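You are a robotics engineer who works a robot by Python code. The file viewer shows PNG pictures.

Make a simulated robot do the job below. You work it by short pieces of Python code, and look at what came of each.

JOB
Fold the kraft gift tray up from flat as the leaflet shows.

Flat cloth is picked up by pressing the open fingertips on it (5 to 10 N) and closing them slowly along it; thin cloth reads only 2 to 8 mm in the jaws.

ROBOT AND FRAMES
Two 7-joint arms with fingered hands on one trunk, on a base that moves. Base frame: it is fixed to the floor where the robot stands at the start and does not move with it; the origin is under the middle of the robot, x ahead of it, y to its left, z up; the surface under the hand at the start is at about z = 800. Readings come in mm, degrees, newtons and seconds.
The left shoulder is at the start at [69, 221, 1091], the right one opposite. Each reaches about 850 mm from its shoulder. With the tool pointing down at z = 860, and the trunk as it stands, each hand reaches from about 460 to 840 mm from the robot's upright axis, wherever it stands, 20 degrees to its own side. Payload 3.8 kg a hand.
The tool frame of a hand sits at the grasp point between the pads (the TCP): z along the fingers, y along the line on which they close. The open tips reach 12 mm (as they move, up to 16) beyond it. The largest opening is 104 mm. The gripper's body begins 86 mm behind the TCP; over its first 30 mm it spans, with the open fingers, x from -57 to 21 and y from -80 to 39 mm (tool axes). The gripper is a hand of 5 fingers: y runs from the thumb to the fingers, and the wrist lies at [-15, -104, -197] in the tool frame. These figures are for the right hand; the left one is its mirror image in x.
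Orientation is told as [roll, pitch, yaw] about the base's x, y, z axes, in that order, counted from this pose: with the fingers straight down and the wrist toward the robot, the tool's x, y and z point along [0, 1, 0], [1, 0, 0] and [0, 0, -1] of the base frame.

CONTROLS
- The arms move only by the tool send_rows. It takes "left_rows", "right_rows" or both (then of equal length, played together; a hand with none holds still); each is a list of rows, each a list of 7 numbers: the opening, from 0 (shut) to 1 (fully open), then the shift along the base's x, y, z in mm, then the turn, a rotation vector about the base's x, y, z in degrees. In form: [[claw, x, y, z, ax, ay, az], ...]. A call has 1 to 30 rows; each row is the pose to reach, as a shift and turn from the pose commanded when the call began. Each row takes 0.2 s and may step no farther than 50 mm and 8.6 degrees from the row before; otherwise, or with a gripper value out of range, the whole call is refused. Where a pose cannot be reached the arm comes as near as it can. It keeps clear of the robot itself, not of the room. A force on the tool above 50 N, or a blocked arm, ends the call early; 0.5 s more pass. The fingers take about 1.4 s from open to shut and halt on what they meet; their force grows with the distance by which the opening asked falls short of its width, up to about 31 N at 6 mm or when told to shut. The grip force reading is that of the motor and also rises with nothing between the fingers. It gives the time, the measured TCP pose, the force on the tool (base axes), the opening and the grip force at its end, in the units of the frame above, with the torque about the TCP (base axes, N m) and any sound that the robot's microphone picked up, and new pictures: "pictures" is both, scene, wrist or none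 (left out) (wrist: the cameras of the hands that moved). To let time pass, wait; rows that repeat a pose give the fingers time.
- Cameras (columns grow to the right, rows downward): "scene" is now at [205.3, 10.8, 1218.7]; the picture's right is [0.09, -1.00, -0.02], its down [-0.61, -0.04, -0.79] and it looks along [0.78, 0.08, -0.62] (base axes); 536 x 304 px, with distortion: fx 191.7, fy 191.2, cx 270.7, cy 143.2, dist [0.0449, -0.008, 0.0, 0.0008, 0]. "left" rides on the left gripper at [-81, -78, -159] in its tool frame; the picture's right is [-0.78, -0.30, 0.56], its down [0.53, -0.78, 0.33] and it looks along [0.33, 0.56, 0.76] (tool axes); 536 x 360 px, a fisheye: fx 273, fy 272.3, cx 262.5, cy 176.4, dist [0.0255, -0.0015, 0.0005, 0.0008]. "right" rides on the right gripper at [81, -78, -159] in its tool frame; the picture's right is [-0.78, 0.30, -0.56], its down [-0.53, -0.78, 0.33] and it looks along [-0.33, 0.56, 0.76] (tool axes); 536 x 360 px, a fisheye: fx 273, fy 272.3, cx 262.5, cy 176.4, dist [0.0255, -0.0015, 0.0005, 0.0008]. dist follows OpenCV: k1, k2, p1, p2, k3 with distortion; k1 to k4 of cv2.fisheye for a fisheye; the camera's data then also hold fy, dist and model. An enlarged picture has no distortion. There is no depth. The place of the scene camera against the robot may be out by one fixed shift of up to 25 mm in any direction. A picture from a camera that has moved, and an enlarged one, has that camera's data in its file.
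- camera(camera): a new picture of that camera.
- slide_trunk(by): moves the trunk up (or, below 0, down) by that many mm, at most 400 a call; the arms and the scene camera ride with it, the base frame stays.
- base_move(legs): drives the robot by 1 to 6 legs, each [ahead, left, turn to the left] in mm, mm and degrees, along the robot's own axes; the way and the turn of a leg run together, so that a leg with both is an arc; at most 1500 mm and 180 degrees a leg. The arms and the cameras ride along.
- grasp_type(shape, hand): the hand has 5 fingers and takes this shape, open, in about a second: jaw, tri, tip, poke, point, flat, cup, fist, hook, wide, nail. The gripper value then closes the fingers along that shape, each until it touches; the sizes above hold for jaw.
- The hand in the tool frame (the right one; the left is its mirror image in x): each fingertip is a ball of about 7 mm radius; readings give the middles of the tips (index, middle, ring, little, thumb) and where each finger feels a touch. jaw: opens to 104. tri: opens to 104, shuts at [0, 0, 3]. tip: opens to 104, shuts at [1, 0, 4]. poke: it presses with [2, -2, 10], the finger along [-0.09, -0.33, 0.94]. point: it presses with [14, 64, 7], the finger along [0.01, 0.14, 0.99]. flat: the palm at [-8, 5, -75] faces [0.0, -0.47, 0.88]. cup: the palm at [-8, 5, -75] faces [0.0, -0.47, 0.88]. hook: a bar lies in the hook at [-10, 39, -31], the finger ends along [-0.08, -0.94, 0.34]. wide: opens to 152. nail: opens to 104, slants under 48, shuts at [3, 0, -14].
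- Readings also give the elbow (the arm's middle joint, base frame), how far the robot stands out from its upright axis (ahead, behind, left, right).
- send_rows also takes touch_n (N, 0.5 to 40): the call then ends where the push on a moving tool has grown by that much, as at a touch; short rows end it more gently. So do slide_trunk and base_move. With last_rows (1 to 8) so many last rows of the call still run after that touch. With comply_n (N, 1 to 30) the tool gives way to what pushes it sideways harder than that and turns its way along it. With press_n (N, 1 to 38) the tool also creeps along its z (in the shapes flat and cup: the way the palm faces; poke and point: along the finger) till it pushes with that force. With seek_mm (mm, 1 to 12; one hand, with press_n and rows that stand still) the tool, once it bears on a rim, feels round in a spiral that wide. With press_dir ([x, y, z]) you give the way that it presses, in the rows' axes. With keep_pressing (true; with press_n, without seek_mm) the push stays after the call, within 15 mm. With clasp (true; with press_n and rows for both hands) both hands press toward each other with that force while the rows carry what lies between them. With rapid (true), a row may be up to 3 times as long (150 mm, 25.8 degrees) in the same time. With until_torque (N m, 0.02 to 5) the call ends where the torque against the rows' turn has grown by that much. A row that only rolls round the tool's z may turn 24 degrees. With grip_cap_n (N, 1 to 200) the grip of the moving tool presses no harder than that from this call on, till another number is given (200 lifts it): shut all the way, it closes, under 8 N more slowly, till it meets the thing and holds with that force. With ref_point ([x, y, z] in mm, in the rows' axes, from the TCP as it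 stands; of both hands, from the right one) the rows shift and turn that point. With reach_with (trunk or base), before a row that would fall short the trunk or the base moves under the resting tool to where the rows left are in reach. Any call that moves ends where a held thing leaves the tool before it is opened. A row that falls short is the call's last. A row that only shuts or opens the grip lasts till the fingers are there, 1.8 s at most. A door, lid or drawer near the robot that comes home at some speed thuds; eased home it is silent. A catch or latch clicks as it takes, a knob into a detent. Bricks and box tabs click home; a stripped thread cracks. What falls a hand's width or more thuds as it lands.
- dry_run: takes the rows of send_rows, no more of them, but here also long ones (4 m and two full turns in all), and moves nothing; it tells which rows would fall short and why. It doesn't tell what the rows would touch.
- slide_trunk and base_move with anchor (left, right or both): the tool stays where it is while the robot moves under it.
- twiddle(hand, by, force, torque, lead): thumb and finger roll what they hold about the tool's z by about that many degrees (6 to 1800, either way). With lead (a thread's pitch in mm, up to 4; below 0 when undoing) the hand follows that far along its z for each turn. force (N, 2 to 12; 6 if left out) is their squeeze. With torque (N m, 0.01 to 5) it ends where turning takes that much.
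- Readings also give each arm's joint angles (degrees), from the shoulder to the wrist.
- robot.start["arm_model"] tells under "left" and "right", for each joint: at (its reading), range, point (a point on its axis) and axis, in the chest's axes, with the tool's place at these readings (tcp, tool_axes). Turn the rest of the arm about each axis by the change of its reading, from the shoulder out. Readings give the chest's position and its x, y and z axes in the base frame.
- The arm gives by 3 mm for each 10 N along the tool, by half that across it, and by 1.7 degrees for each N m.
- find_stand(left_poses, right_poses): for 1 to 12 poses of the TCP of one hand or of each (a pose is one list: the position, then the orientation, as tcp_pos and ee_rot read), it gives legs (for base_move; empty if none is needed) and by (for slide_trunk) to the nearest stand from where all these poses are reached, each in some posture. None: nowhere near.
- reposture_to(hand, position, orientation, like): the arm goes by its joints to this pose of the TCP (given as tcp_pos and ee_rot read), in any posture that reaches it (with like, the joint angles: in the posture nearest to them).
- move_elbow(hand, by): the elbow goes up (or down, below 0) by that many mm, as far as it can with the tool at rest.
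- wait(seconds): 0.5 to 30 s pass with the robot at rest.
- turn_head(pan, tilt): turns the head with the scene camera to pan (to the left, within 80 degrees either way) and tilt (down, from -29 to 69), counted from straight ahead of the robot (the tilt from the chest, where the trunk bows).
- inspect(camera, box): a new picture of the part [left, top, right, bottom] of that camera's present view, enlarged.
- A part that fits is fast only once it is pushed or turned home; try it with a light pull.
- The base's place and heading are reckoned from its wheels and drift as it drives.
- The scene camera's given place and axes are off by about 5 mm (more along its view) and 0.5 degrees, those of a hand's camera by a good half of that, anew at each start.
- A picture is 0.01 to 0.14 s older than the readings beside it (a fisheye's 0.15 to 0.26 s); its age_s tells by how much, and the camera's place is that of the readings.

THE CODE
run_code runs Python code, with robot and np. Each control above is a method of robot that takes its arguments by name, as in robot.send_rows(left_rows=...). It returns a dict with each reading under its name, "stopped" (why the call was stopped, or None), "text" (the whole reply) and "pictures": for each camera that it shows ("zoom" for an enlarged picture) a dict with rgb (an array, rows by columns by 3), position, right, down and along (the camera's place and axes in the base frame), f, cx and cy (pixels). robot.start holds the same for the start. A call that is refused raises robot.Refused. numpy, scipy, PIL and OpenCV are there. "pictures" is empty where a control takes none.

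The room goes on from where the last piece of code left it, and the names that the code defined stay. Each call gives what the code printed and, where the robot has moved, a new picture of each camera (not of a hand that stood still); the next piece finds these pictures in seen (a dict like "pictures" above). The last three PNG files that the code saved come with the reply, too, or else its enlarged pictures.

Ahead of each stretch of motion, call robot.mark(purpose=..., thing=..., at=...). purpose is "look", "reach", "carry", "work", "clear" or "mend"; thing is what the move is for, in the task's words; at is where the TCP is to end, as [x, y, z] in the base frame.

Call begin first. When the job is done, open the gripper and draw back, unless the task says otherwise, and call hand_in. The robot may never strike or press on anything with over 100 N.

Request:
begin()

```text
The code runs in /workdir/runs/start0.
time: 0.0
left_tcp_pos: [479.4, 345.1, 1018.5]
left_ee_rot: [0.0, -0.1, -0.1]
left_force: [-0.2, -0.5, -0.4]
left_wrist_torque: [-0.04, -0.03, 0.02]
left_grip_width: 103.7
left_finger_force: 0.0
left_shape: jaw
left_fingertips: [[-6.3, 57.7, 2.8], [10.9, 59.2, 4.6], [28.2, 60.3, 0.4], [42.9, 56.7, -19.3], [0.1, -59.9, 2.6]]
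left_joint angles: [44.4, 58.8, 3.8, 120.9, 62.1, -104.3, 25.1]
left_elbow: [173.0, 471.5, 981.6]
right_tcp_pos: [560.0, -98.5, 1027.2]
right_ee_rot: [0.0, 0.1, 0.0]
right_force: [-0.1, 0.0, -0.9]
right_wrist_torque: [0.0, 0.03, 0.0]
right_grip_width: 103.6
right_finger_force: 0.1
right_shape: jaw
right_fingertips: [[5.7, 57.9, 2.2], [-11.5, 58.8, 3.8], [-28.5, 59.5, -0.3], [-43.8, 56.7, -19.3], [0.5, -58.7, 1.9]]
right_joint angles: [93.5, 35.9, -57.9, 105.7, -123.9, 100.1, -123.7]
right_elbow: [320.3, -371.1, 1072.4]
trunk travel left (down, up): [-175.0, 281.0]
robot x, y, heading: [-1.1, 1.6, 0.2]
stands out: [636.0, 316.0, 550.0, 448.0]
chest position: [30.5, -0.7, 1099.5]
chest axes: [[0.9785, 0.0, -0.2062], [0.0, 1.0, -0.0001], [0.2062, 0.0001, 0.9785]]
head pan, tilt: [5.2, 26.2]
at 0 s; pictures: scene, right, left
```

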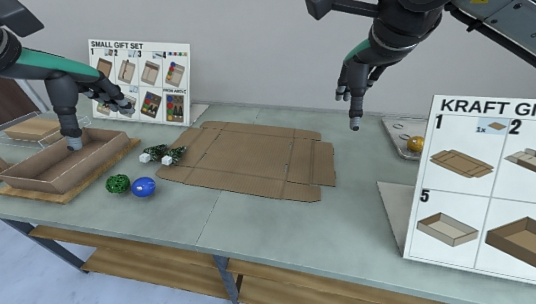

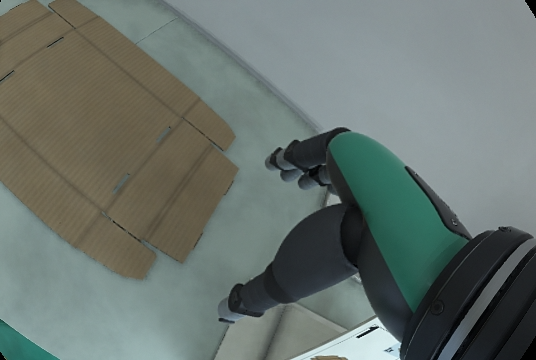

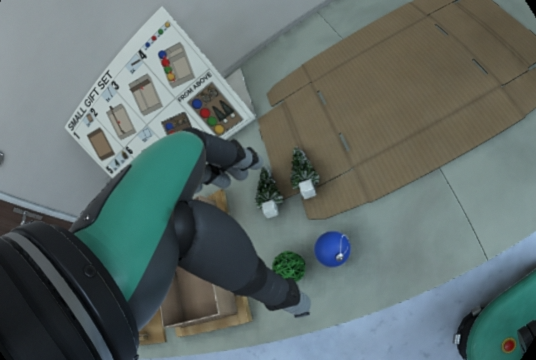

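```python
from PIL import Image
import cv2
def save(p,name,scale=1):
    im=Image.fromarray(np.asarray(p['rgb']).astype(np.uint8))
    if scale!=1: im=im.resize((int(im.width*scale),int(im.height*scale)),Image.LANCZOS)
    im.save(name)
print(robot.start.keys())
print({k:(v if k!='rgb' else v.shape) for k,v in robot.start['pictures']['scene'].items()})
print(robot.start['arm_model'])
z0=robot.inspect(camera='scene',box=[140,100,360,220]); save(z0['pictures']['zoom'],'z0.png')
print({k:(v if k!='rgb' else v.shape) for k,v in z0['pictures']['zoom'].items()})
robot.mark(purpose='look',thing='leaflet',at=[560,-98,1027])
r=robot.turn_head(pan=-35,tilt=26)
print(r['text'])
```

```text
dict_keys(['stopped', 'text', 'time', 'left_tcp_pos', 'left_ee_rot', 'left_force', 'left_wrist_torque', 'left_grip_width', 'left_finger_force', 'left_shape', 'left_fingertips', 'left_joint angles', 'left_elbow', 'right_tcp_pos', 'right_ee_rot', 'right_force', 'right_wrist_torque', 'right_grip_width', 'right_finger_force', 'right_shape', 'right_fingertips', 'right_joint angles', 'right_elbow', 'trunk travel left (down, up)', 'robot x, y, heading', 'stands out', 'chest position', 'chest axes', 'head pan, tilt', 'pictures', 'arm_model'])
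{'position': array([ 205.3,   10.8, 1218.7]), 'right': array([ 0.0893, -0.9958, -0.0188]), 'down': array([-0.6148, -0.0403, -0.7876]), 'along': array([ 0.7836,  0.0819, -0.6159]), 'f': 191.7, 'cx': 270.7, 'cy': 143.2, 'fy': 191.2, 'dist': array([ 0.0449, -0.008 ,  0.    ,  0.0008,  0.    ]), 'model': 'radial', 'age_s': 0.12, 'rgb': (304, 536, 3)}
{'left': {'at': [44.41, 58.82, 3.76, 120.94, 62.07, -104.28, 25.09], 'range': [[-66.0, 170.0], [-23.0, 147.0], [-147.0, 147.0], [2.0, 144.0], [-164.0, 164.0], [-115.0, 115.0], [-172.0, 172.0]], 'point': [[39.6, 152.0, 0.2], [39.6, 221.0, 0.2], [71.4, 296.0, -32.2], [165.4, 471.9, -85.9], [225.9, 451.0, 2.4], [313.1, 359.4, 186.1], [354.5, 359.4, 149.9]], 'axis': [[0.0, -1.0, -0.0001], [0.7141, 0.0, 0.7], [-0.3625, -0.8555, 0.3697], [0.6445, -0.5166, -0.5637], [-0.391, 0.4108, -0.8236], [-0.2787, -0.9057, -0.3194], [-0.7536, 0.0, 0.6573]], 'slides': [False, False, False, False, False, False, False], 'tcp': [456.0, 344.4, 14.6], 'tool_axes': [[0.0, 1.0, -0.0001], [0.9785, 0.0001, 0.2063], [0.2063, -0.0001, -0.9785]]}, 'right': {'at': [93.54, 35.9, -57.87, 105.75, -123.9, 100.15, -123.65], 'range': [[-66.0, 170.0], [-23.0, 147.0], [-147.0, 147.0], [2.0, 144.0], [-164.0, 164.0], [-115.0, 115.0], [-172.0, 172.0]], 'point': [[39.6, -152.2, 0.2], [39.6, -221.2, 0.2], [110.5, -272.5, 4.6], [289.4, -372.1, 31.5], [339.8, -297.3, 92.7], [390.2, -114.6, 210.2], [431.7, -114.6, 174.1]], 'axis': [[0.0, -1.0, -0.0001], [0.062, 0.0001, -0.9981], [0.8085, -0.5864, 0.0502], [-0.3638, -0.4309, 0.8258], [0.2258, 0.8193, 0.527], [-0.5472, 0.5542, -0.6272], [0.7536, 0.0001, -0.6574]], 'slides': [False, False, False, False, False, False, False], 'tcp': [533.1, -99.6, 38.8], 'tool_axes': [[0.0, 1.0, 0.0001], [0.9785, 0.0, 0.2062], [0.2062, 0.0001, -0.9785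]]}}
{'position': array([ 205.3,   10.8, 1218.7]), 'right': array([ 0.0893, -0.9958, -0.0188]), 'down': array([-0.6148, -0.0403, -0.7876]), 'along': array([ 0.7836,  0.0819, -0.6159]), 'f': 473.8, 'cx': 317.4, 'cy': 112.0, 'age_s': 0.12, 'rgb': (306, 536, 3)}
time: 1.5
left_tcp_pos: [479.4, 345.1, 1018.5]
left_ee_rot: [0.0, -0.1, -0.1]
left_force: [0.0, -0.1, 0.5]
left_wrist_torque: [0.03, 0.02, -0.02]
left_grip_width: 103.7
left_finger_force: 0.1
left_shape: jaw
left_fingertips: [[-6.3, 57.7, 2.8], [10.9, 59.2, 4.6], [28.2, 60.3, 0.4], [42.9, 56.7, -19.3], [0.1, -59.9, 2.6]]
left_joint angles: [44.4, 58.8, 3.8, 120.9, 62.1, -104.3, 25.1]
left_elbow: [173.0, 471.5, 981.6]
right_tcp_pos: [559.9, -98.5, 1027.2]
right_ee_rot: [0.0, 0.1, 0.0]
right_force: [-0.2, -0.2, -0.1]
right_wrist_torque: [0.02, -0.02, -0.02]
right_grip_width: 103.6
right_finger_force: 0.1
right_shape: jaw
right_fingertips: [[5.7, 57.9, 2.2], [-11.5, 58.8, 3.8], [-28.5, 59.5, -0.3], [-43.8, 56.7, -19.3], [0.5, -58.7, 1.9]]
right_joint angles: [93.5, 35.9, -57.9, 105.8, -123.9, 100.1, -123.7]
right_elbow: [320.3, -371.1, 1072.4]
trunk travel left (down, up): [-175.0, 281.0]
robot x, y, heading: [-1.1, 1.6, 0.2]
stands out: [636.0, 316.0, 550.0, 448.0]
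chest position: [30.5, -0.7, 1099.5]
chest axes: [[0.9785, 0.0, -0.2062], [0.0, 1.0, -0.0001], [0.2062, 0.0001, 0.9785]]
head pan, tilt: [-34.9, 26.0]
at 1 s; pictures: scene, z0.png
```

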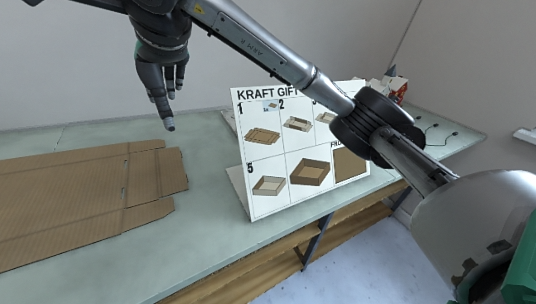

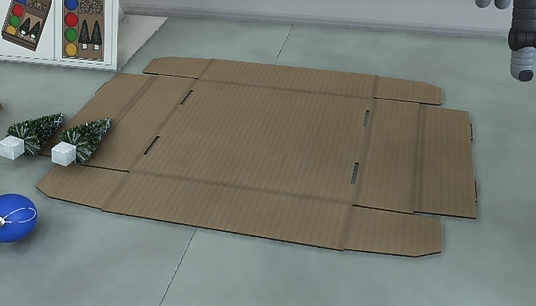

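```python
z=robot.inspect(camera='scene',box=[225,75,385,225]); save(z['pictures']['zoom'],'z1.png',2)
z=robot.inspect(camera='left',box=[230,60,410,240]); save(z['pictures']['zoom'],'z2.png',2)
z=robot.inspect(camera='right',box=[60,100,260,290]); save(z['pictures']['zoom'],'z3.png',2)
```

```text
at 1 s; pictures: z1.png, z2.png, z3.png
```

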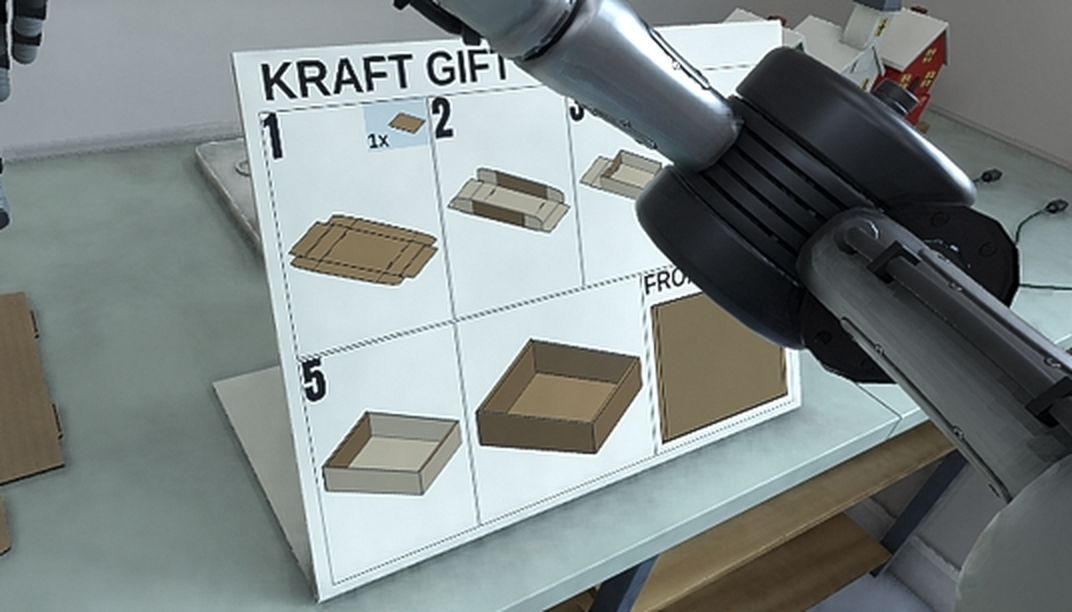

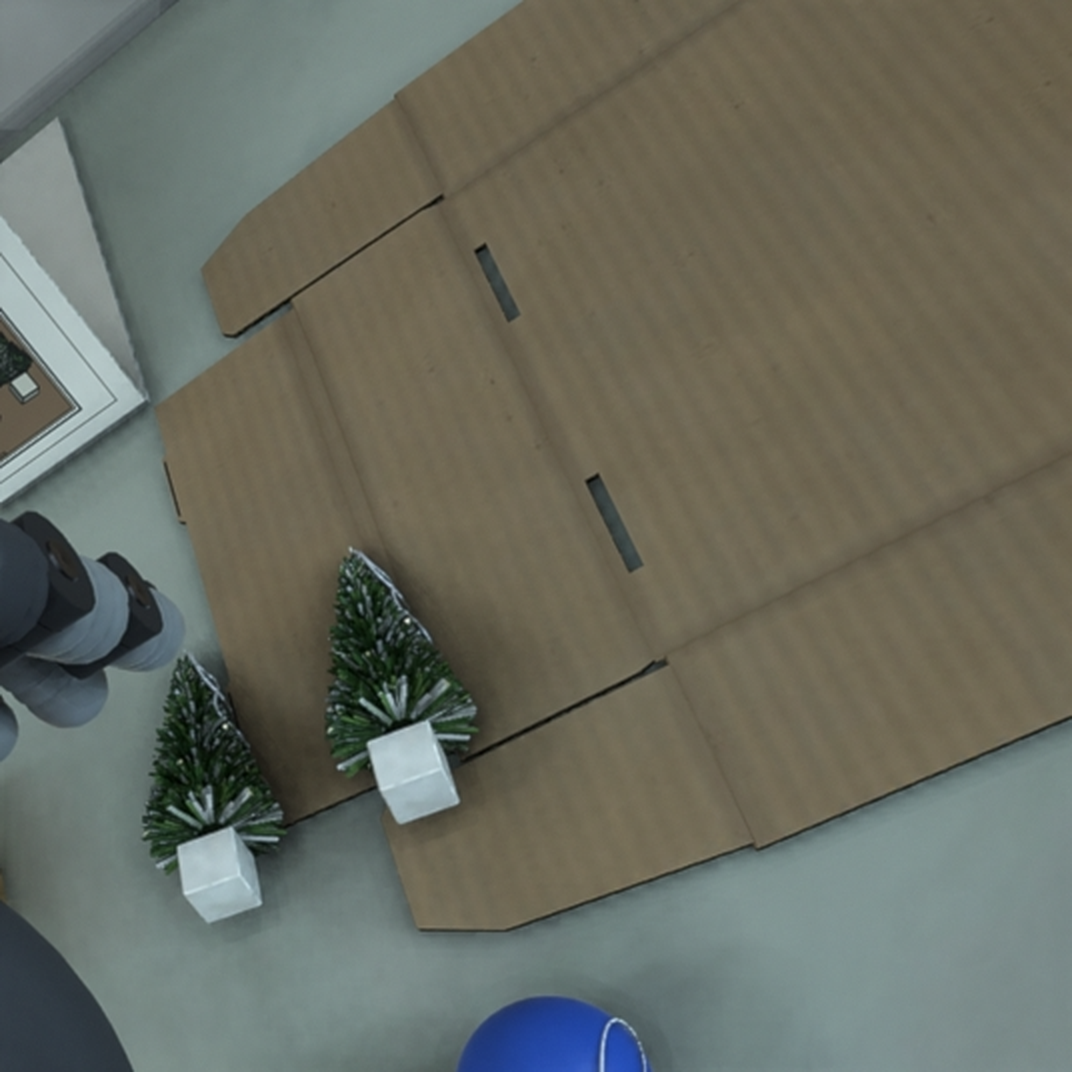

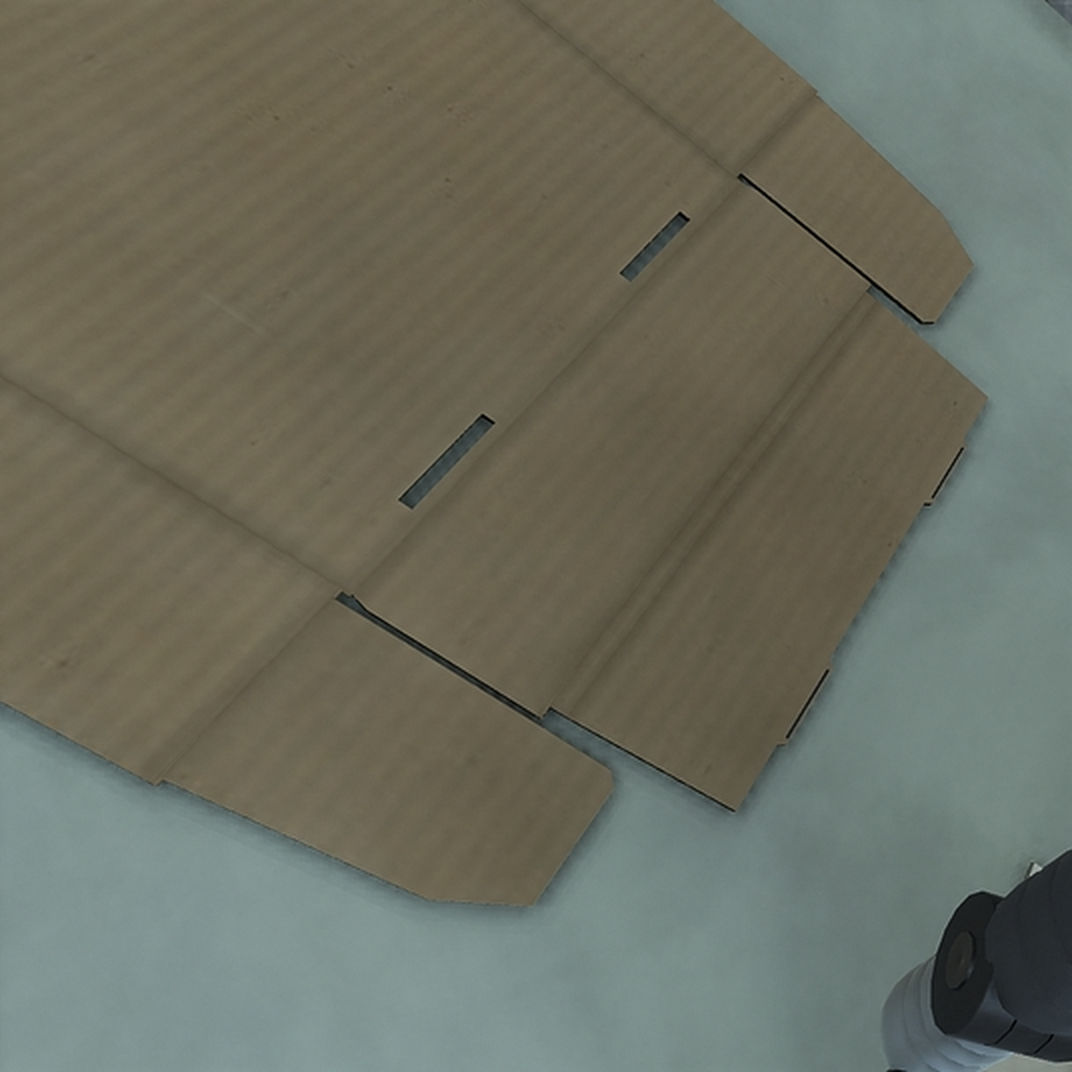

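```python
ims=[]
for b in ([236,100,286,160],[276,95,326,155],[240,150,300,210],[285,140,345,200]):
    z=robot.inspect(camera='scene',box=b); im=Image.fromarray(z['pictures']['zoom']['rgb']); ims.append(im.resize((500,int(500*im.height/im.width)),Image.LANCZOS))
W=Image.new('RGB',(1000,1100))
for i,im in enumerate(ims): W.paste(im,((i%2)*500,(i//2)*600))
W.save('leaf.png')
def proj(p,P):
    P=np.asarray(P,float); d=P-p['position']
    x=d@p['right']; y=d@p['down']; z=d@p['along']
    m=p.get('model'); fy=p.get('fy',p['f'])
    if m is None or 'dist' not in p:
        return np.stack([p['cx']+p['f']*x/z,p['cy']+fy*y/z],-1)
    k=p['dist']
    if m=='radial':
        a=x/z;b=y/z;r2=a*a+b*b
        s=1+k[0]*r2+k[1]*r2**2+k[4]*r2**3
        u=a*s+2*k[2]*a*b+k[3]*(r2+2*a*a); v=b*s+k[2]*(r2+2*b*b)+2*k[3]*a*b
    else:
        r=np.hypot(x,y); th=np.arctan2(r,z)
        td=th*(1+k[0]*th**2+k[1]*th**4+k[2]*th**6+k[3]*th**8)
        u=td*x/np.maximum(r,1e-9); v=td*y/np.maximum(r,1e-9)
    return np.stack([p['cx']+p['f']*u,p['cy']+fy*v],-1)
def ray(p,uv):
    u=(uv[0]-p['cx'])/p['f']; v=(uv[1]-p['cy'])/p.get('fy',p['f'])
    m=p.get('model')
    if m is None or 'dist' not in p: d=np.array([u,v,1.])
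    elif m=='radial':
        q=cv2.undistortPoints(np.array([[[u,v]]],float),np.eye(3),np.array(p['dist']))[0,0]; d=np.array([q[0],q[1],1.])
    else:
        k=p['dist']; td=np.hypot(u,v); th=td
        for _ in range(20): th=td/(1+k[0]*th**2+k[1]*th**4+k[2]*th**6+k[3]*th**8)
        d=np.array([np.sin(th)*u/td,np.sin(th)*v/td,np.cos(th)])
    D=d[0]*p['right']+d[1]*p['down']+d[2]*p['along']
    return D/np.linalg.norm(D)
def onz(p,uv,z=800):
    D=ray(p,uv); return p['position']+D*(z-p['position'][2])/D[2]
def tri(obs):
    A=np.zeros((3,3));b=np.zeros(3)
    for p,uv in obs:
        D=ray(p,uv);M=np.eye(3)-np.outer(D,D);A+=M;b+=M@p['position']
    X=np.linalg.solve(A,b)
    return X,[float(np.linalg.norm(np.cross(X-p['position'],ray(p,uv)))) for p,uv in obs]
def ortho(p,xr=(380,820),yr=(-250,500),z=803,s=1.5,grid=True):
    xs=np.arange(xr[1],xr[0],-1/s); ys=np.arange(yr[1],yr[0],-1/s)
    X,Y=np.meshgrid(xs,ys,indexing='ij'); P=np.stack([X,Y,np.full_like(X,z)],-1)
    uv=proj(p,P).astype(np.float32)
    im=cv2.remap(np.ascontiguousarray(p['rgb']),uv[...,0],uv[...,1],cv2.INTER_CUBIC)
    if grid:
        for x in range(int(np.ceil(xr[0]/50))*50,xr[1],50):
            r=int((xr[1]-x)*s); im[r,::4]=(255,255,0); cv2.putText(im,str(x),(2,r-2),0,0.4,(255,255,0),1)
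        for y in range(int(np.ceil(yr[0]/50))*50,yr[1],50):
            c=min(int((yr[1]-y)*s),im.shape[1]-1); im[::4,c]=(255,255,0); cv2.putText(im,str(y),(c+2,12),0,0.4,(255,255,0),1)
    return im
S0=robot.start['pictures']
Image.fromarray(np.vstack([ortho(S0['left'],xr=(400,820)),ortho(S0['right'],xr=(400,820))])).save('o1.png')
Image.fromarray(ortho(S0['scene'],xr=(350,900),yr=(-400,600),s=1.1)).save('o2.png')
```

```text
Traceback (most recent call last):
  File "code3", line 56, in <module>
    Image.fromarray(np.vstack([ortho(S0['left'],xr=(400,820)),ortho(S0['right'],xr=(400,820))])).save('o1.png')
                               ~~~~~^^^^^^^^^^^^^^^^^^^^^^^^^
  File "code3", line 51, in ortho
    r=int((xr[1]-x)*s); im[r,::4]=(255,255,0); cv2.putText(im,str(x),(2,r-2),0,0.4,(255,255,0),1)
                        ~~^^^^^^^
IndexError: index 630 is out of bounds for axis 0 with size 630
at 1 s; pictures: leaf.png
```

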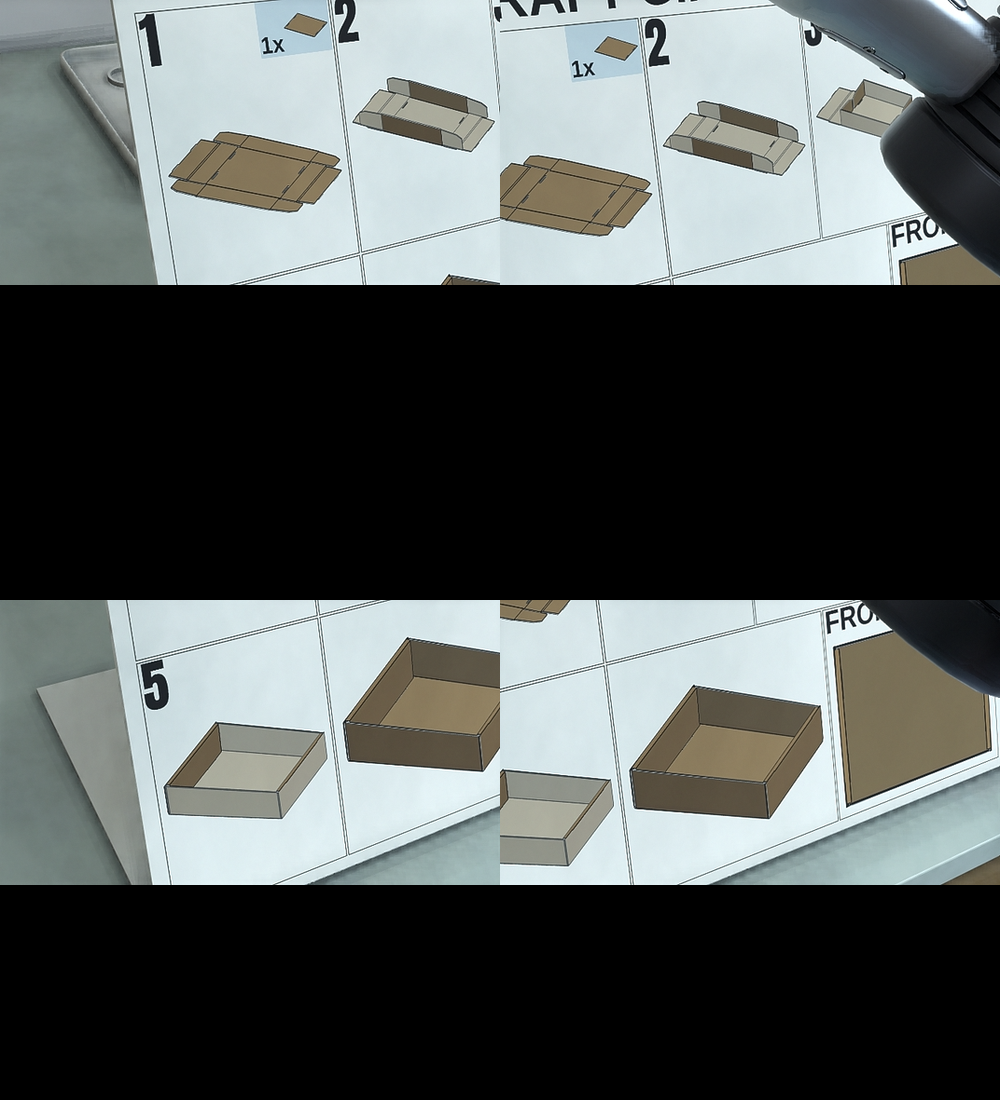

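```python
def ortho(p,xr=(380,820),yr=(-250,500),z=803,s=1.5,grid=True):
    xs=np.arange(xr[1],xr[0],-1/s); ys=np.arange(yr[1],yr[0],-1/s)
    X,Y=np.meshgrid(xs,ys,indexing='ij'); P=np.stack([X,Y,np.full_like(X,z)],-1)
    uv=proj(p,P).astype(np.float32)
    im=cv2.remap(np.ascontiguousarray(p['rgb']),uv[...,0],uv[...,1],cv2.INTER_CUBIC)
    if grid:
        for x in range(int(np.ceil(xr[0]/50))*50,xr[1],50):
            r=min(int((xr[1]-x)*s),im.shape[0]-1); im[r,::4]=(255,255,0); cv2.putText(im,str(x),(2,r-2),0,0.4,(255,255,0),1)
        for y in range(int(np.ceil(yr[0]/50))*50,yr[1],50):
            c=min(int((yr[1]-y)*s),im.shape[1]-1); im[::4,c]=(255,255,0); cv2.putText(im,str(y),(c+2,12),0,0.4,(255,255,0),1)
    return im
S0=robot.start['pictures']
Image.fromarray(np.vstack([ortho(S0['left'],xr=(400,820)),ortho(S0['right'],xr=(400,820))])).save('o1.png')
Image.fromarray(ortho(S0['scene'],xr=(350,900),yr=(-400,600),s=1.1)).save('o2.png')
```

```text
at 1 s; pictures: o1.png, o2.png
```

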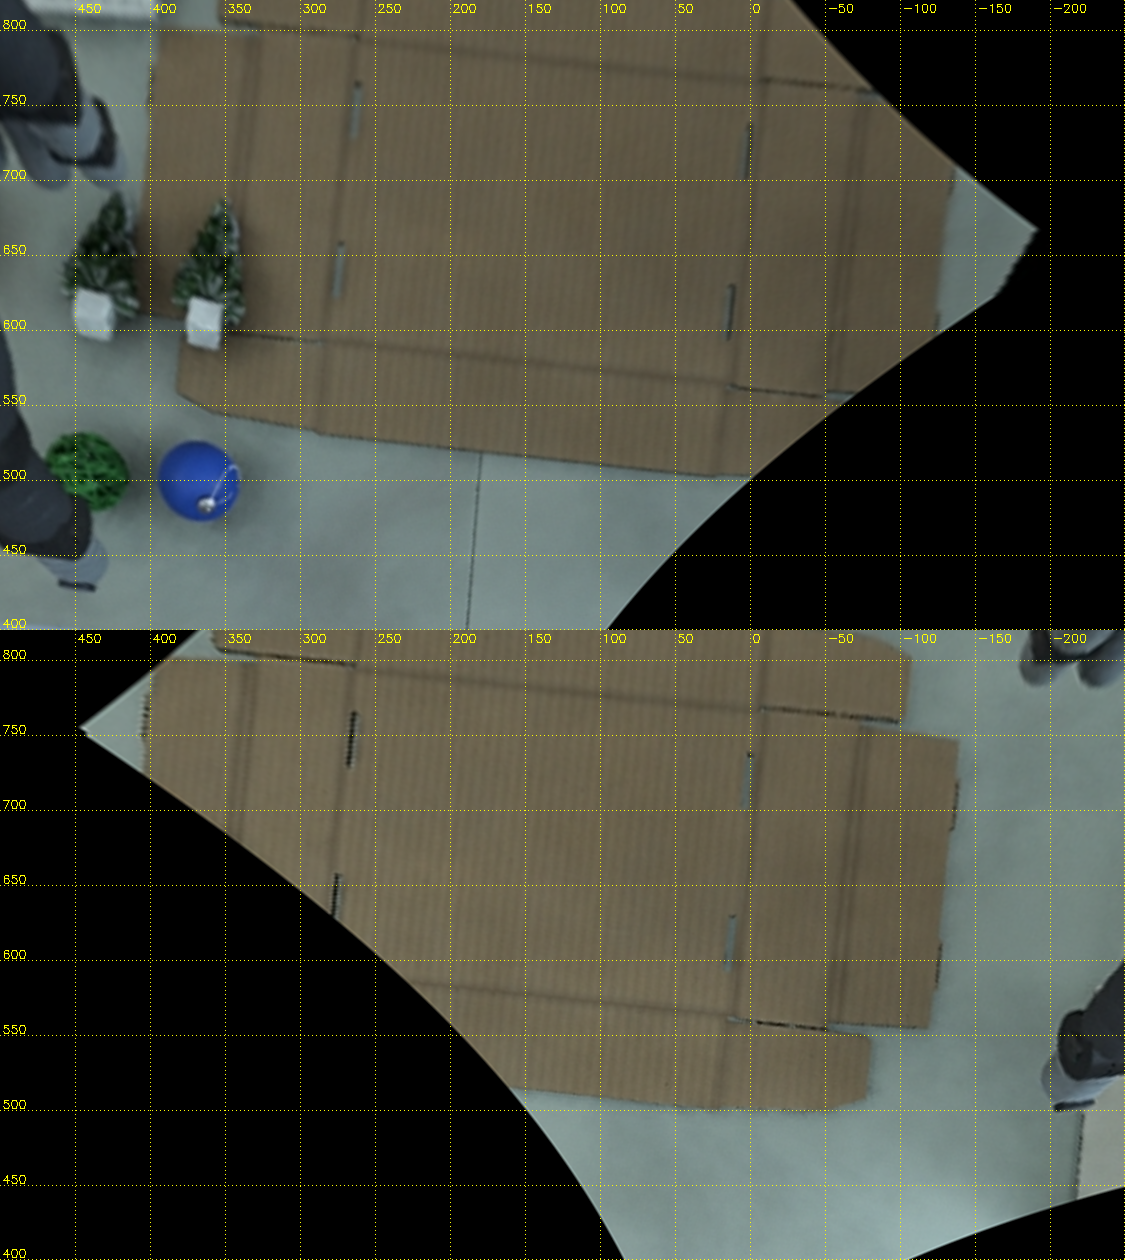

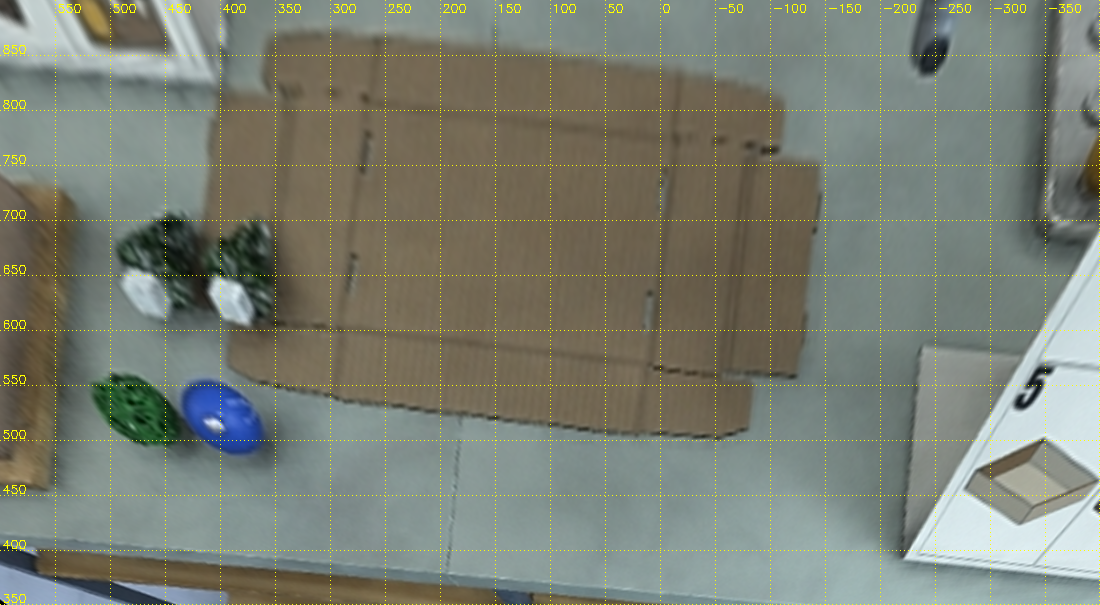

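```python
import time
cur={c:robot.camera(camera=c)['pictures'][c] for c in ('scene','left','right')}
def zoom(cam,P,half=30,ref=None):
    p=ref or cur[cam]; u,v=proj(p,P); H,Wd=p['rgb'].shape[:2]
    hw=half*Wd/H
    l=int(np.clip(u-hw,0,Wd-2*hw)); t=int(np.clip(v-half,0,H-2*half))
    return robot.inspect(camera=cam,box=[l,t,int(l+2*hw),int(t+2*half)])['pictures']['zoom']
def sheet(ps,name,cols=2,scale=1.0,ticks=True):
    ims=[]
    for p in ps:
        im=np.ascontiguousarray(p['rgb']).copy()
        if scale!=1: im=cv2.resize(im,None,fx=scale,fy=scale,interpolation=cv2.INTER_CUBIC)
        ims.append(im)
    h=max(i.shape[0] for i in ims); w=max(i.shape[1] for i in ims)
    rows=(len(ims)+cols-1)//cols
    W=np.zeros((rows*h,cols*w,3),np.uint8)
    for i,im in enumerate(ims): W[(i//cols)*h:(i//cols)*h+im.shape[0],(i%cols)*w:(i%cols)*w+im.shape[1]]=im
    Image.fromarray(W).save(name); print(name,'tile',w,h)
t=time.time()
Z={}
for c in ('scene','right'):
    Z[c+'A']=zoom(c,[540,-50,803],half=30 if c=='scene' else 45)
    Z[c+'B']=zoom(c,[770,-90,803],half=26 if c=='scene' else 40)
print(time.time()-t)
sheet([Z['sceneA'],Z['sceneB'],Z['rightA'],Z['rightB']],'s.png')
for c in cur: print(c,cur[c]['position'])
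```

```text
4.34247088432312
s.png tile 536 536
scene [ 185.2  -67.2 1223.2]
left [ 401.5  264.5 1177. ]
right [ 481.7  -18.8 1185.9]
at 1 s; pictures: s.png
```

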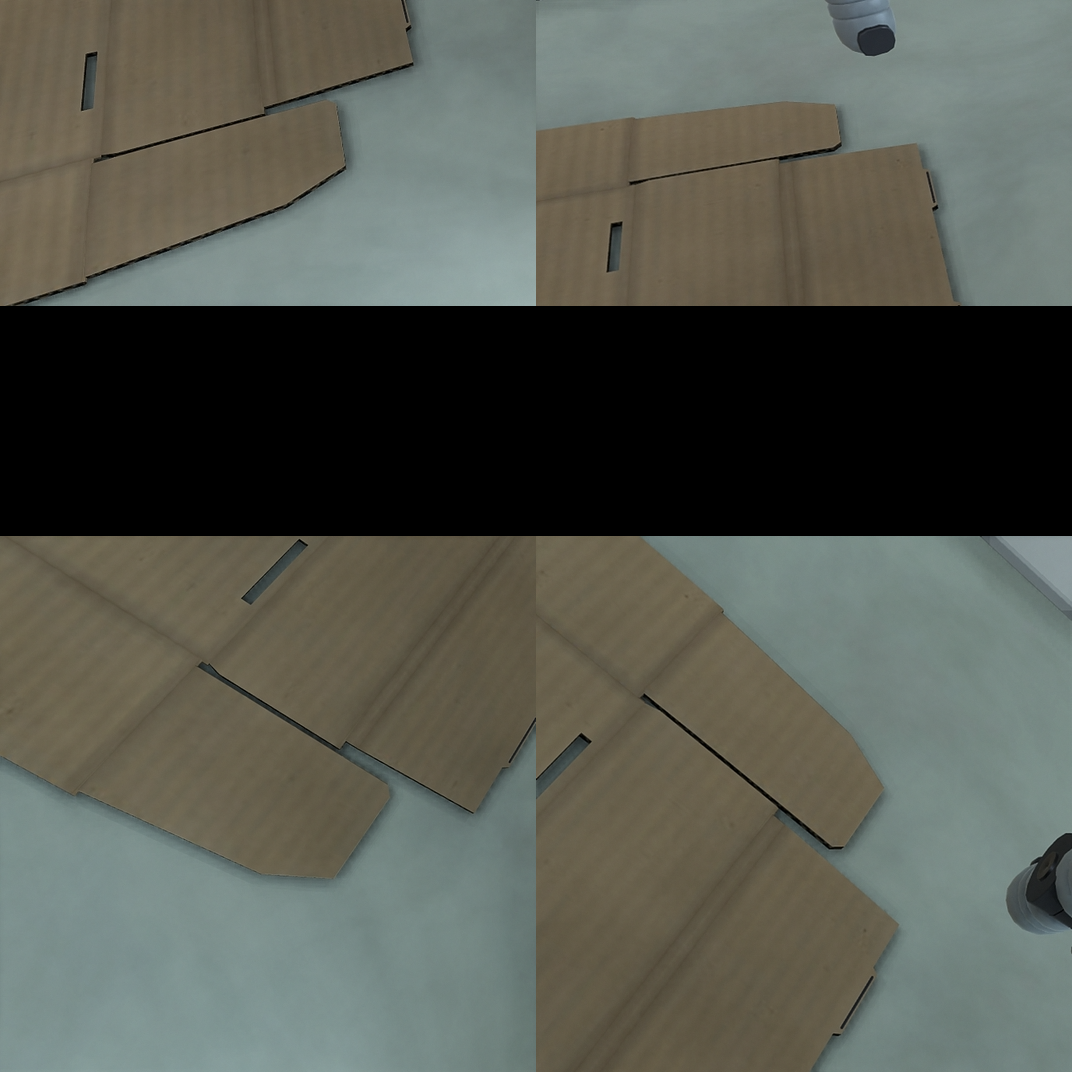

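```python
pts={'slotN_a':(('sceneA',(81,110)),('rightA',(241,63))),
'slotN_b':(('sceneA',(93,108)),('rightA',(250,68))),
'slotN_c':(('sceneA',(97,52)),('rightA',(307,9))),
'cutN':(('sceneA',(94,160)),('rightA',(199,129))),
'wallN':(('sceneA',(86,281)),('rightA',(77,259))),
'earN1':(('sceneA',(287,204)),('rightA',(263,338))),
'earN2':(('sceneA',(345,166)),('rightA',(334,342))),
'earN3':(('sceneA',(337,103)),('rightA',(390,260))),
'innN':(('sceneA',(412,63)),('rightA',(473,276))),
'innN0':(('sceneA',(265,107)),('rightA',(345,206))),
'slotF':(('sceneB',(611-536,223)),('rightB',(583-536,734-536))),
'cutF':(('sceneB',(630-536,182)),('rightB',(643-536,694-536))),
'wallF':(('sceneB',(635-536,117)),('rightB',(723-536,610-536))),
'earF1':(('sceneB',(785-536,101)),('rightB',(851-536,734-536))),
'earF2':(('sceneB',(835-536,104)),('rightB',(884-536,789-536))),
'earF3':(('sceneB',(840-536,144)),('rightB',(843-536,847-536))),
'innF':(('sceneB',(918-536,143)),('rightB',(899-536,925-536)))}
for k,o in pts.items():
    X,e=tri([(Z[n],uv) for n,uv in o]); print(k,X.round(1),np.round(e,1), onz(Z[o[1][0]],o[1][1],803).round(1))
Z['lA']=zoom('left',[610,30,803],half=40); Z['lB']=zoom('left',[620,270,803],half=45)
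Z['rC']=zoom('right',[720,250,803],half=40); Z['lC']=zoom('left',[800,300,803],half=40)
sheet([Z['lA'],Z['lB'],Z['rC'],Z['lC']],'s.png')
```

```text
slotN_a [586.5  14.2 823.8] [0.6 0.6] [592.5  16.8 803. ]
slotN_b [586.9  10.3 822.3] [0.8 0.8] [592.4  12.6 803. ]
slotN_c [621.3   6.2 823. ] [1. 1.] [628.8   8.6 803. ]
cutN [556.4  11.8 822.3] [0.4 0.4] [560.3  13.9 803. ]
wallN [499.7  18.6 818.7] [0.5 0.5] [500.6  19.7 803. ]
earN1 [499.  -51.9 816.9] [0.7 0.7] [499.5 -52.5 803. ]
earN2 [507.1 -76.9 816.1] [0.9 0.9] [507.8 -78.  803. ]
earN3 [543.8 -81.3 816.5] [1.6 1.6] [545.7 -81.9 803. ]
innN [ 552.7 -118.1  815.1] [1.7 1.7] [ 554.6 -119.6  803. ]
innN0 [555.1 -52.9 818.7] [1.4 1.4] [558.  -52.9 803. ]
slotF [722.6  -2.1 826.2] [1.5 1.5] [7.379e+02 6.000e-01 8.030e+02]
cutF [752.4 -11.2 825.6] [2.4 2.4] [768.9  -8.3 803. ]
wallF [808.8 -17.8 825.9] [3. 3.] [828.7 -14.6 803. ]
earF1 [802.  -86.2 819.9] [3.2 3.2] [815.2 -86.  803. ]
earF2 [ 789.  -109.1  819.3] [3.2 3.2] [ 801.  -109.8  803. ]
earF3 [ 753.6 -104.7  817.2] [2.6 2.6] [ 762.9 -105.3  803. ]
innF [ 738.9 -140.4  815.7] [3.2 3.2] [ 746.3 -141.2  803. ]
s.png tile 536 536
at 1 s; pictures: s.png
```

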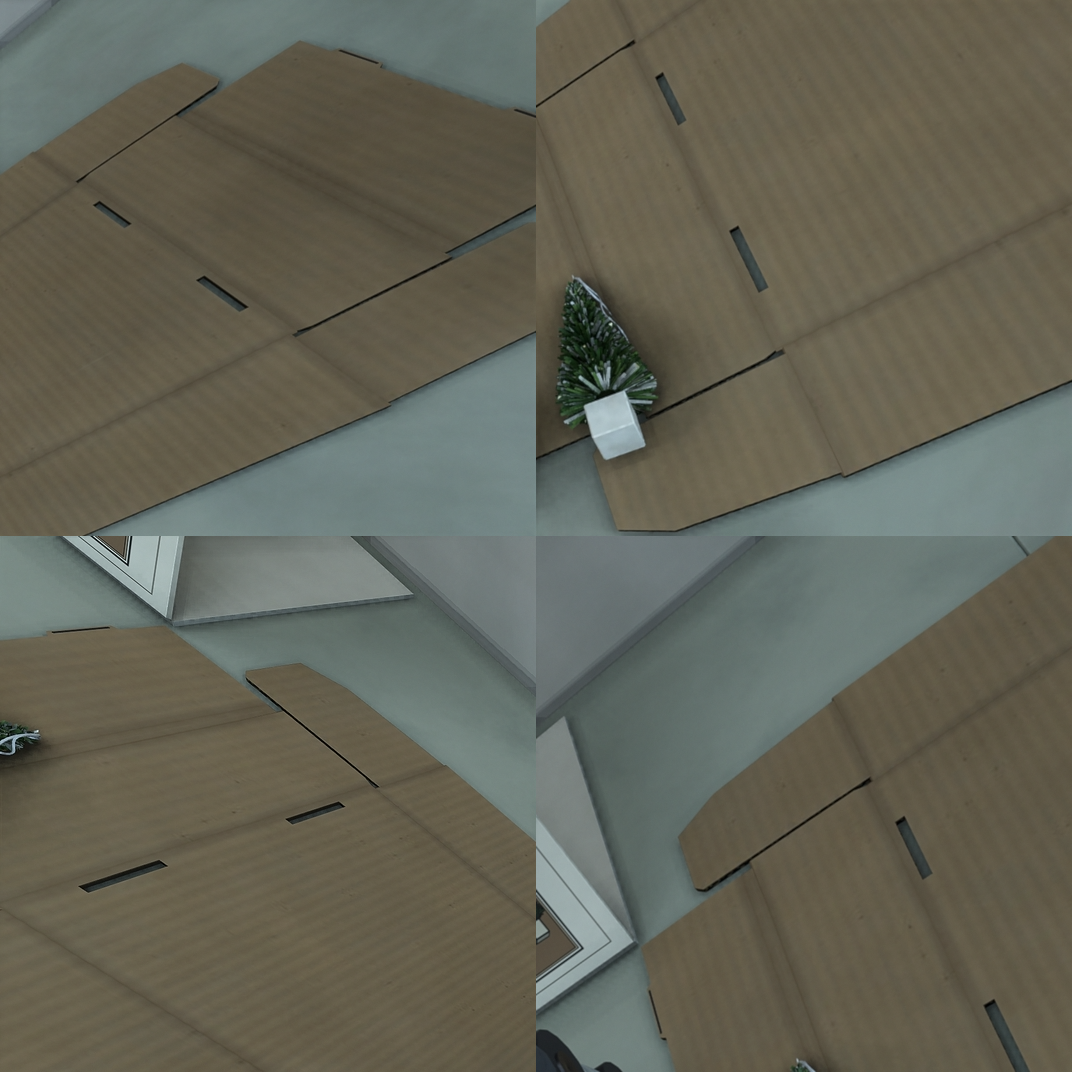

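```python
pts2={'slotN_a':(('lA',(240,310)),('rightA',(241,63))),
'slotN_b':(('lA',(247,306)),('rightA',(250,68))),
'slotN_c':(('lA',(205,276)),('rightA',(307,9))),
'cutN':(('lA',(294,333)),('rightA',(199,129))),
'wallN':(('lA',(390,406)),('rightA',(77,259))),
'innN0':(('lA',(446,253)),('rightA',(345,206))),
'slotF':(('lA',(93,205)),('rightB',(583-536,734-536))),
'cutF':(('lA',(77,181)),('rightB',(643-536,694-536))),
'wallF':(('lA',(35,150)),('rightB',(723-536,610-536))),
'earF1':(('lA',(137,82)),('rightB',(851-536,734-536))),
'earF2':(('lA',(182,63)),('rightB',(884-536,789-536))),
'earF3':(('lA',(218,79)),('rightB',(843-536,847-536))),
'innF':(('lA',(300,41)),('rightB',(899-536,925-536))),
'LslotF_a':(('lC',(359,284)),('rC',(338,266))),
'LslotF_b':(('lC',(368,281)),('rC',(345,270))),
'LslotF_c':(('lC',(396,338)),('rC',(293,288))),
'LslotN_a':(('lB',(232,287)),('rC',(88,355))),
'LslotN_b':(('lB',(223,291)),('rC',(79,350))),
'LslotN_c':(('lB',(202,226)),('rC',(167,329))),
'cutFL':(('lC',(335,245)),('rC',(378,251))),
'wallFL':(('lC',(296,162)),('rC',(446,230))),
'earFL1':(('lC',(178,257)),('rC',(352,153))),
'earFL2':(('lC',(142,301)),('rC',(301,126))),
'earFL3':(('lC',(160,351)),('rC',(247,134))),
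'innFL':(('lC',(108,408)),('rC',(168,90))),
}
T={}
for k,o in pts2.items():
    X,e=tri([(Z[n],uv) for n,uv in o]); T[k]=X; print(k,X.round(1),np.round(e,1))
for n,uv in (('cutNL',(248,353)),('wallNL',(309,477)),('earNL1',(142,531)),('earNL2',(82,530))):
    print(n,onz(Z['lB'],uv,803).round(1))
```

```text
slotN_a [593.5  17.1 802. ] [0.8 0.8]
slotN_b [593.7  13.  801.3] [0.8 0.8]
slotN_c [629.7   8.8 800.5] [0.1 0.1]
cutN [561.8  14.4 802.2] [1.4 1.4]
wallN [501.7  20.4 798.5] [0.9 0.9]
innN0 [559.3 -53.  799.5] [0.7 0.7]
slotF [7.396e+02 6.000e-01 7.993e+02] [0.7 0.7]
cutF [769.6  -8.4 800.5] [0.9 0.9]
wallF [828.3 -14.9 801.7] [1.2 1.2]
earF1 [815.  -86.4 801.7] [1. 1.]
earF2 [ 804.1 -111.1  798. ] [0.9 0.9]
earF3 [ 766.3 -106.4  798.2] [0.2 0.2]
innF [ 749.3 -143.   797.4] [0.7 0.7]
LslotF_a [762.8 262.6 804.7] [0.5 0.5]
LslotF_b [763.4 259.1 803.3] [1.4 1.4]
LslotF_c [727.3 262.9 803.1] [1.1 1.1]
LslotN_a [619.9 274.1 804.9] [0.4 0.4]
LslotN_b [620.2 278.1 804.9] [0.1 0.1]
LslotN_c [656.  270.3 804.5] [0.6 0.6]
cutFL [795.7 261.8 801.8] [1.8 1.8]
wallFL [855.3 254.7 802.5] [1.2 1.2]
earFL1 [857.6 325.9 803.1] [2.3 2.3]
earFL2 [847.4 352.  804. ] [2. 2.]
earFL3 [809.4 355.  805. ] [2. 2.]
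innFL [799.3 390.6 806. ] [1.8 1.8]
cutNL [589.2 283.4 803. ]
wallNL [529.8 289.4 803. ]
earNL1 [544.  358.5 803. ]
earNL2 [557.8 382.5 803. ]
at 1 s; pictures: none, as the robot has not moved
```

```python
Z['tl']=zoom('left',[620,385,820],half=26); Z['tr']=zoom('right',[650,360,820],half=26)
Z['s0']=z0['pictures']['zoom']
sheet([Z['tl'],Z['tr'],Z['s0'],cur['scene']],'s.png')
d=robot.dry_run(right_rows=[[1,100,150,-200,0,0,-6]])
print(d.keys()); print(d['text'])
```

```text
s.png tile 536 536
dict_keys(['stopped', 'text', 'every row is in reach', 'right fingertips at the last pose, as now bent (base frame)', 'pictures'])
every row is in reach
right fingertips at the last pose, as now bent (base frame): [[718.0, 50.0, 824.0], [717.0, 33.0, 823.0], [715.0, 16.0, 827.0], [712.0, 2.0, 846.0], [601.0, 57.0, 825.0]]
at 1 s; pictures: scene, s.png
```

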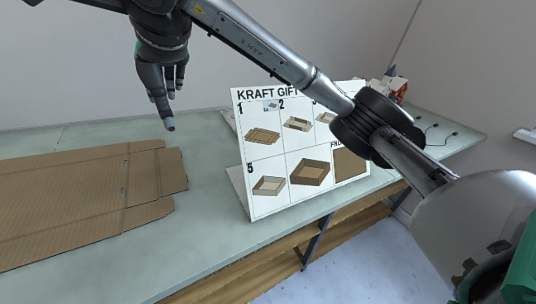

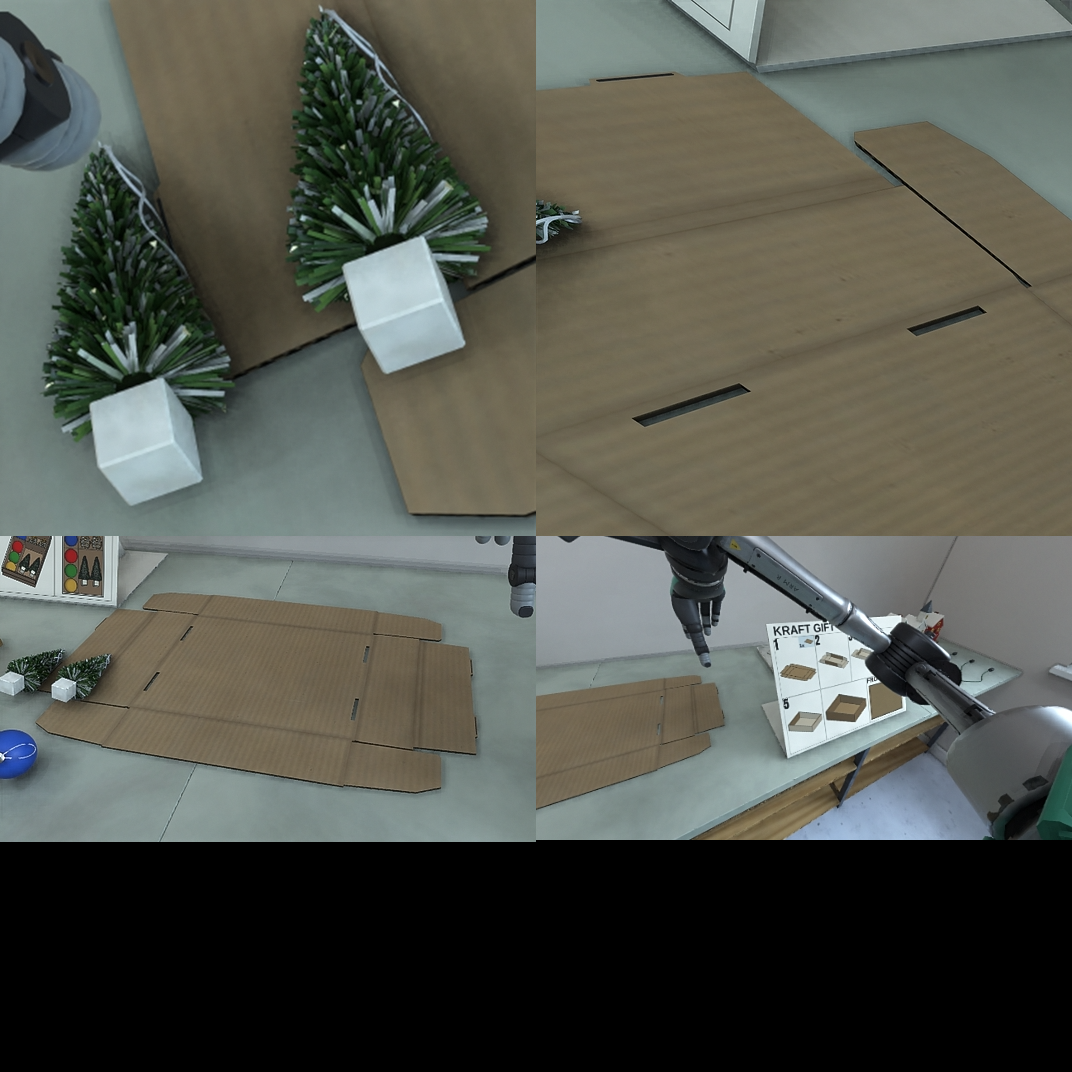

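```python
from scipy.optimize import least_squares
def fitshift(obs):
    def f(s):
        e=[]
        for p,uv,X in obs:
            q=dict(p); q['position']=p['position']+s
            e+=list((proj(q,X)-uv)/p['f']*np.linalg.norm(X-p['position']))
        return e
    r=least_squares(f,[0,0,0]); return r.x,np.std(r.fun)
def zz(X,z=803): X=np.array(X,float); X[2]=z; return X
obs0=[(Z['s0'],(353,205),zz([560.5,14,0])),(Z['s0'],(343,250),zz([500.7,20,0])),(Z['s0'],(101,210),zz([529.8,289.4,0])),(Z['s0'],(129,172),zz([589.2,283.4,0])),
(Z['s0'],(212,59),zz([855.3,254.7,0])),(Z['s0'],(377,75),zz([828.5,-14.7,0])),(Z['s0'],(476,218),zz([554.6,-119.6,0])),(Z['s0'],(470,111),zz([746.3,-141.2,0]))]
s0,e=fitshift(obs0); print(s0,e)
obs1=[(Z[o[0][0]],o[0][1],onz(Z[o[1][0]],o[1][1],803)) for k,o in pts.items()]
s1,e=fitshift(obs1); print(s1,e)
def sh(p,s):
    q=dict(p); q['position']=p['position']+s; return q
S=sh(Z['s0'],s0)
for n,a,b in (('cube TR near',(452,301),(66,688-536)),('cube TL near',(358,322),(52,686-536)),('cube BR near',(465,344),(64,702-536)),('cube TR far',(425,236),(76,682-536)),('tip',(322,10),(110,654-536))):
    print(n,tri([(Z['tl'],a),(S,b)]))
print('tip',tri([(Z['tl'],(322,10)),(Z['tr'],(581-536,213))]))
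for n,a in (('tip2',(102,145)),): print(n,onz(Z['tl'],a,808))
for n,a in (('t1 left',(290,250)),('t1 right',(490,225)),('t2 left',(44,385)),('t2 right',(233,370))): print(n,onz(Z['tl'],a,823))
# leaflet
L=sh(cur['scene'],s1)
bl=onz(L,(252,222),800); br=onz(L,(370,175),800); pf=onz(L,(225,168),803); print('leaflet bottom',bl,br,'plate far',pf)
e=(br-bl)/np.linalg.norm(br-bl)
D=ray(L,(230.5,88)); t=((bl-L['position'])@e)/(D@e); print('top left',L['position']+D*t)
```

```text
[ 3.09171915  3.14963502 -9.18706541] 1.8953696297579588
[-3.36690992  1.61482762 -8.89014262] 1.8066923690640209
cube TR near (array([575.31741453, 341.43886531, 847.26300739]), [1.6560019279357032, 1.656001927935675])
cube TL near (array([583.56834989, 363.05406865, 842.85437715]), [0.10607301500824358, 0.10607301500833634])
cube BR near (array([573.73640144, 348.53949983, 827.86638788]), [0.06825003637422311, 0.06825003637416273])
cube TR far (array([595.950476  , 342.77963665, 838.16670443]), [1.132704996663485, 1.1327049966631815])
tip (array([679.76504811, 346.14554033, 813.07878121]), [1.184643212783398, 1.1846432127835902])
tip (array([682.54268018, 347.84128402, 809.57872322]), [1.1277905822383176, 1.12779058223842])
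tip2 [687.52341587 416.37509178 808.        ]
t1 left [619.49502588 376.41674041 823.        ]
t1 right [597.22126915 333.10447209 823.        ]
t2 left [625.59139426 447.82656056 823.        ]
t2 right [600.92570801 400.62023186 823.        ]
leaflet bottom [ 390.75687257 -214.79714083  800.        ] [ 344.26316991 -631.49143611  800.        ] plate far [ 581.99406352 -230.94938461  803.        ]
top left [ 542.63390749 -231.74319884 1064.38599003]
at 1 s; pictures: none, as the robot has not moved
```

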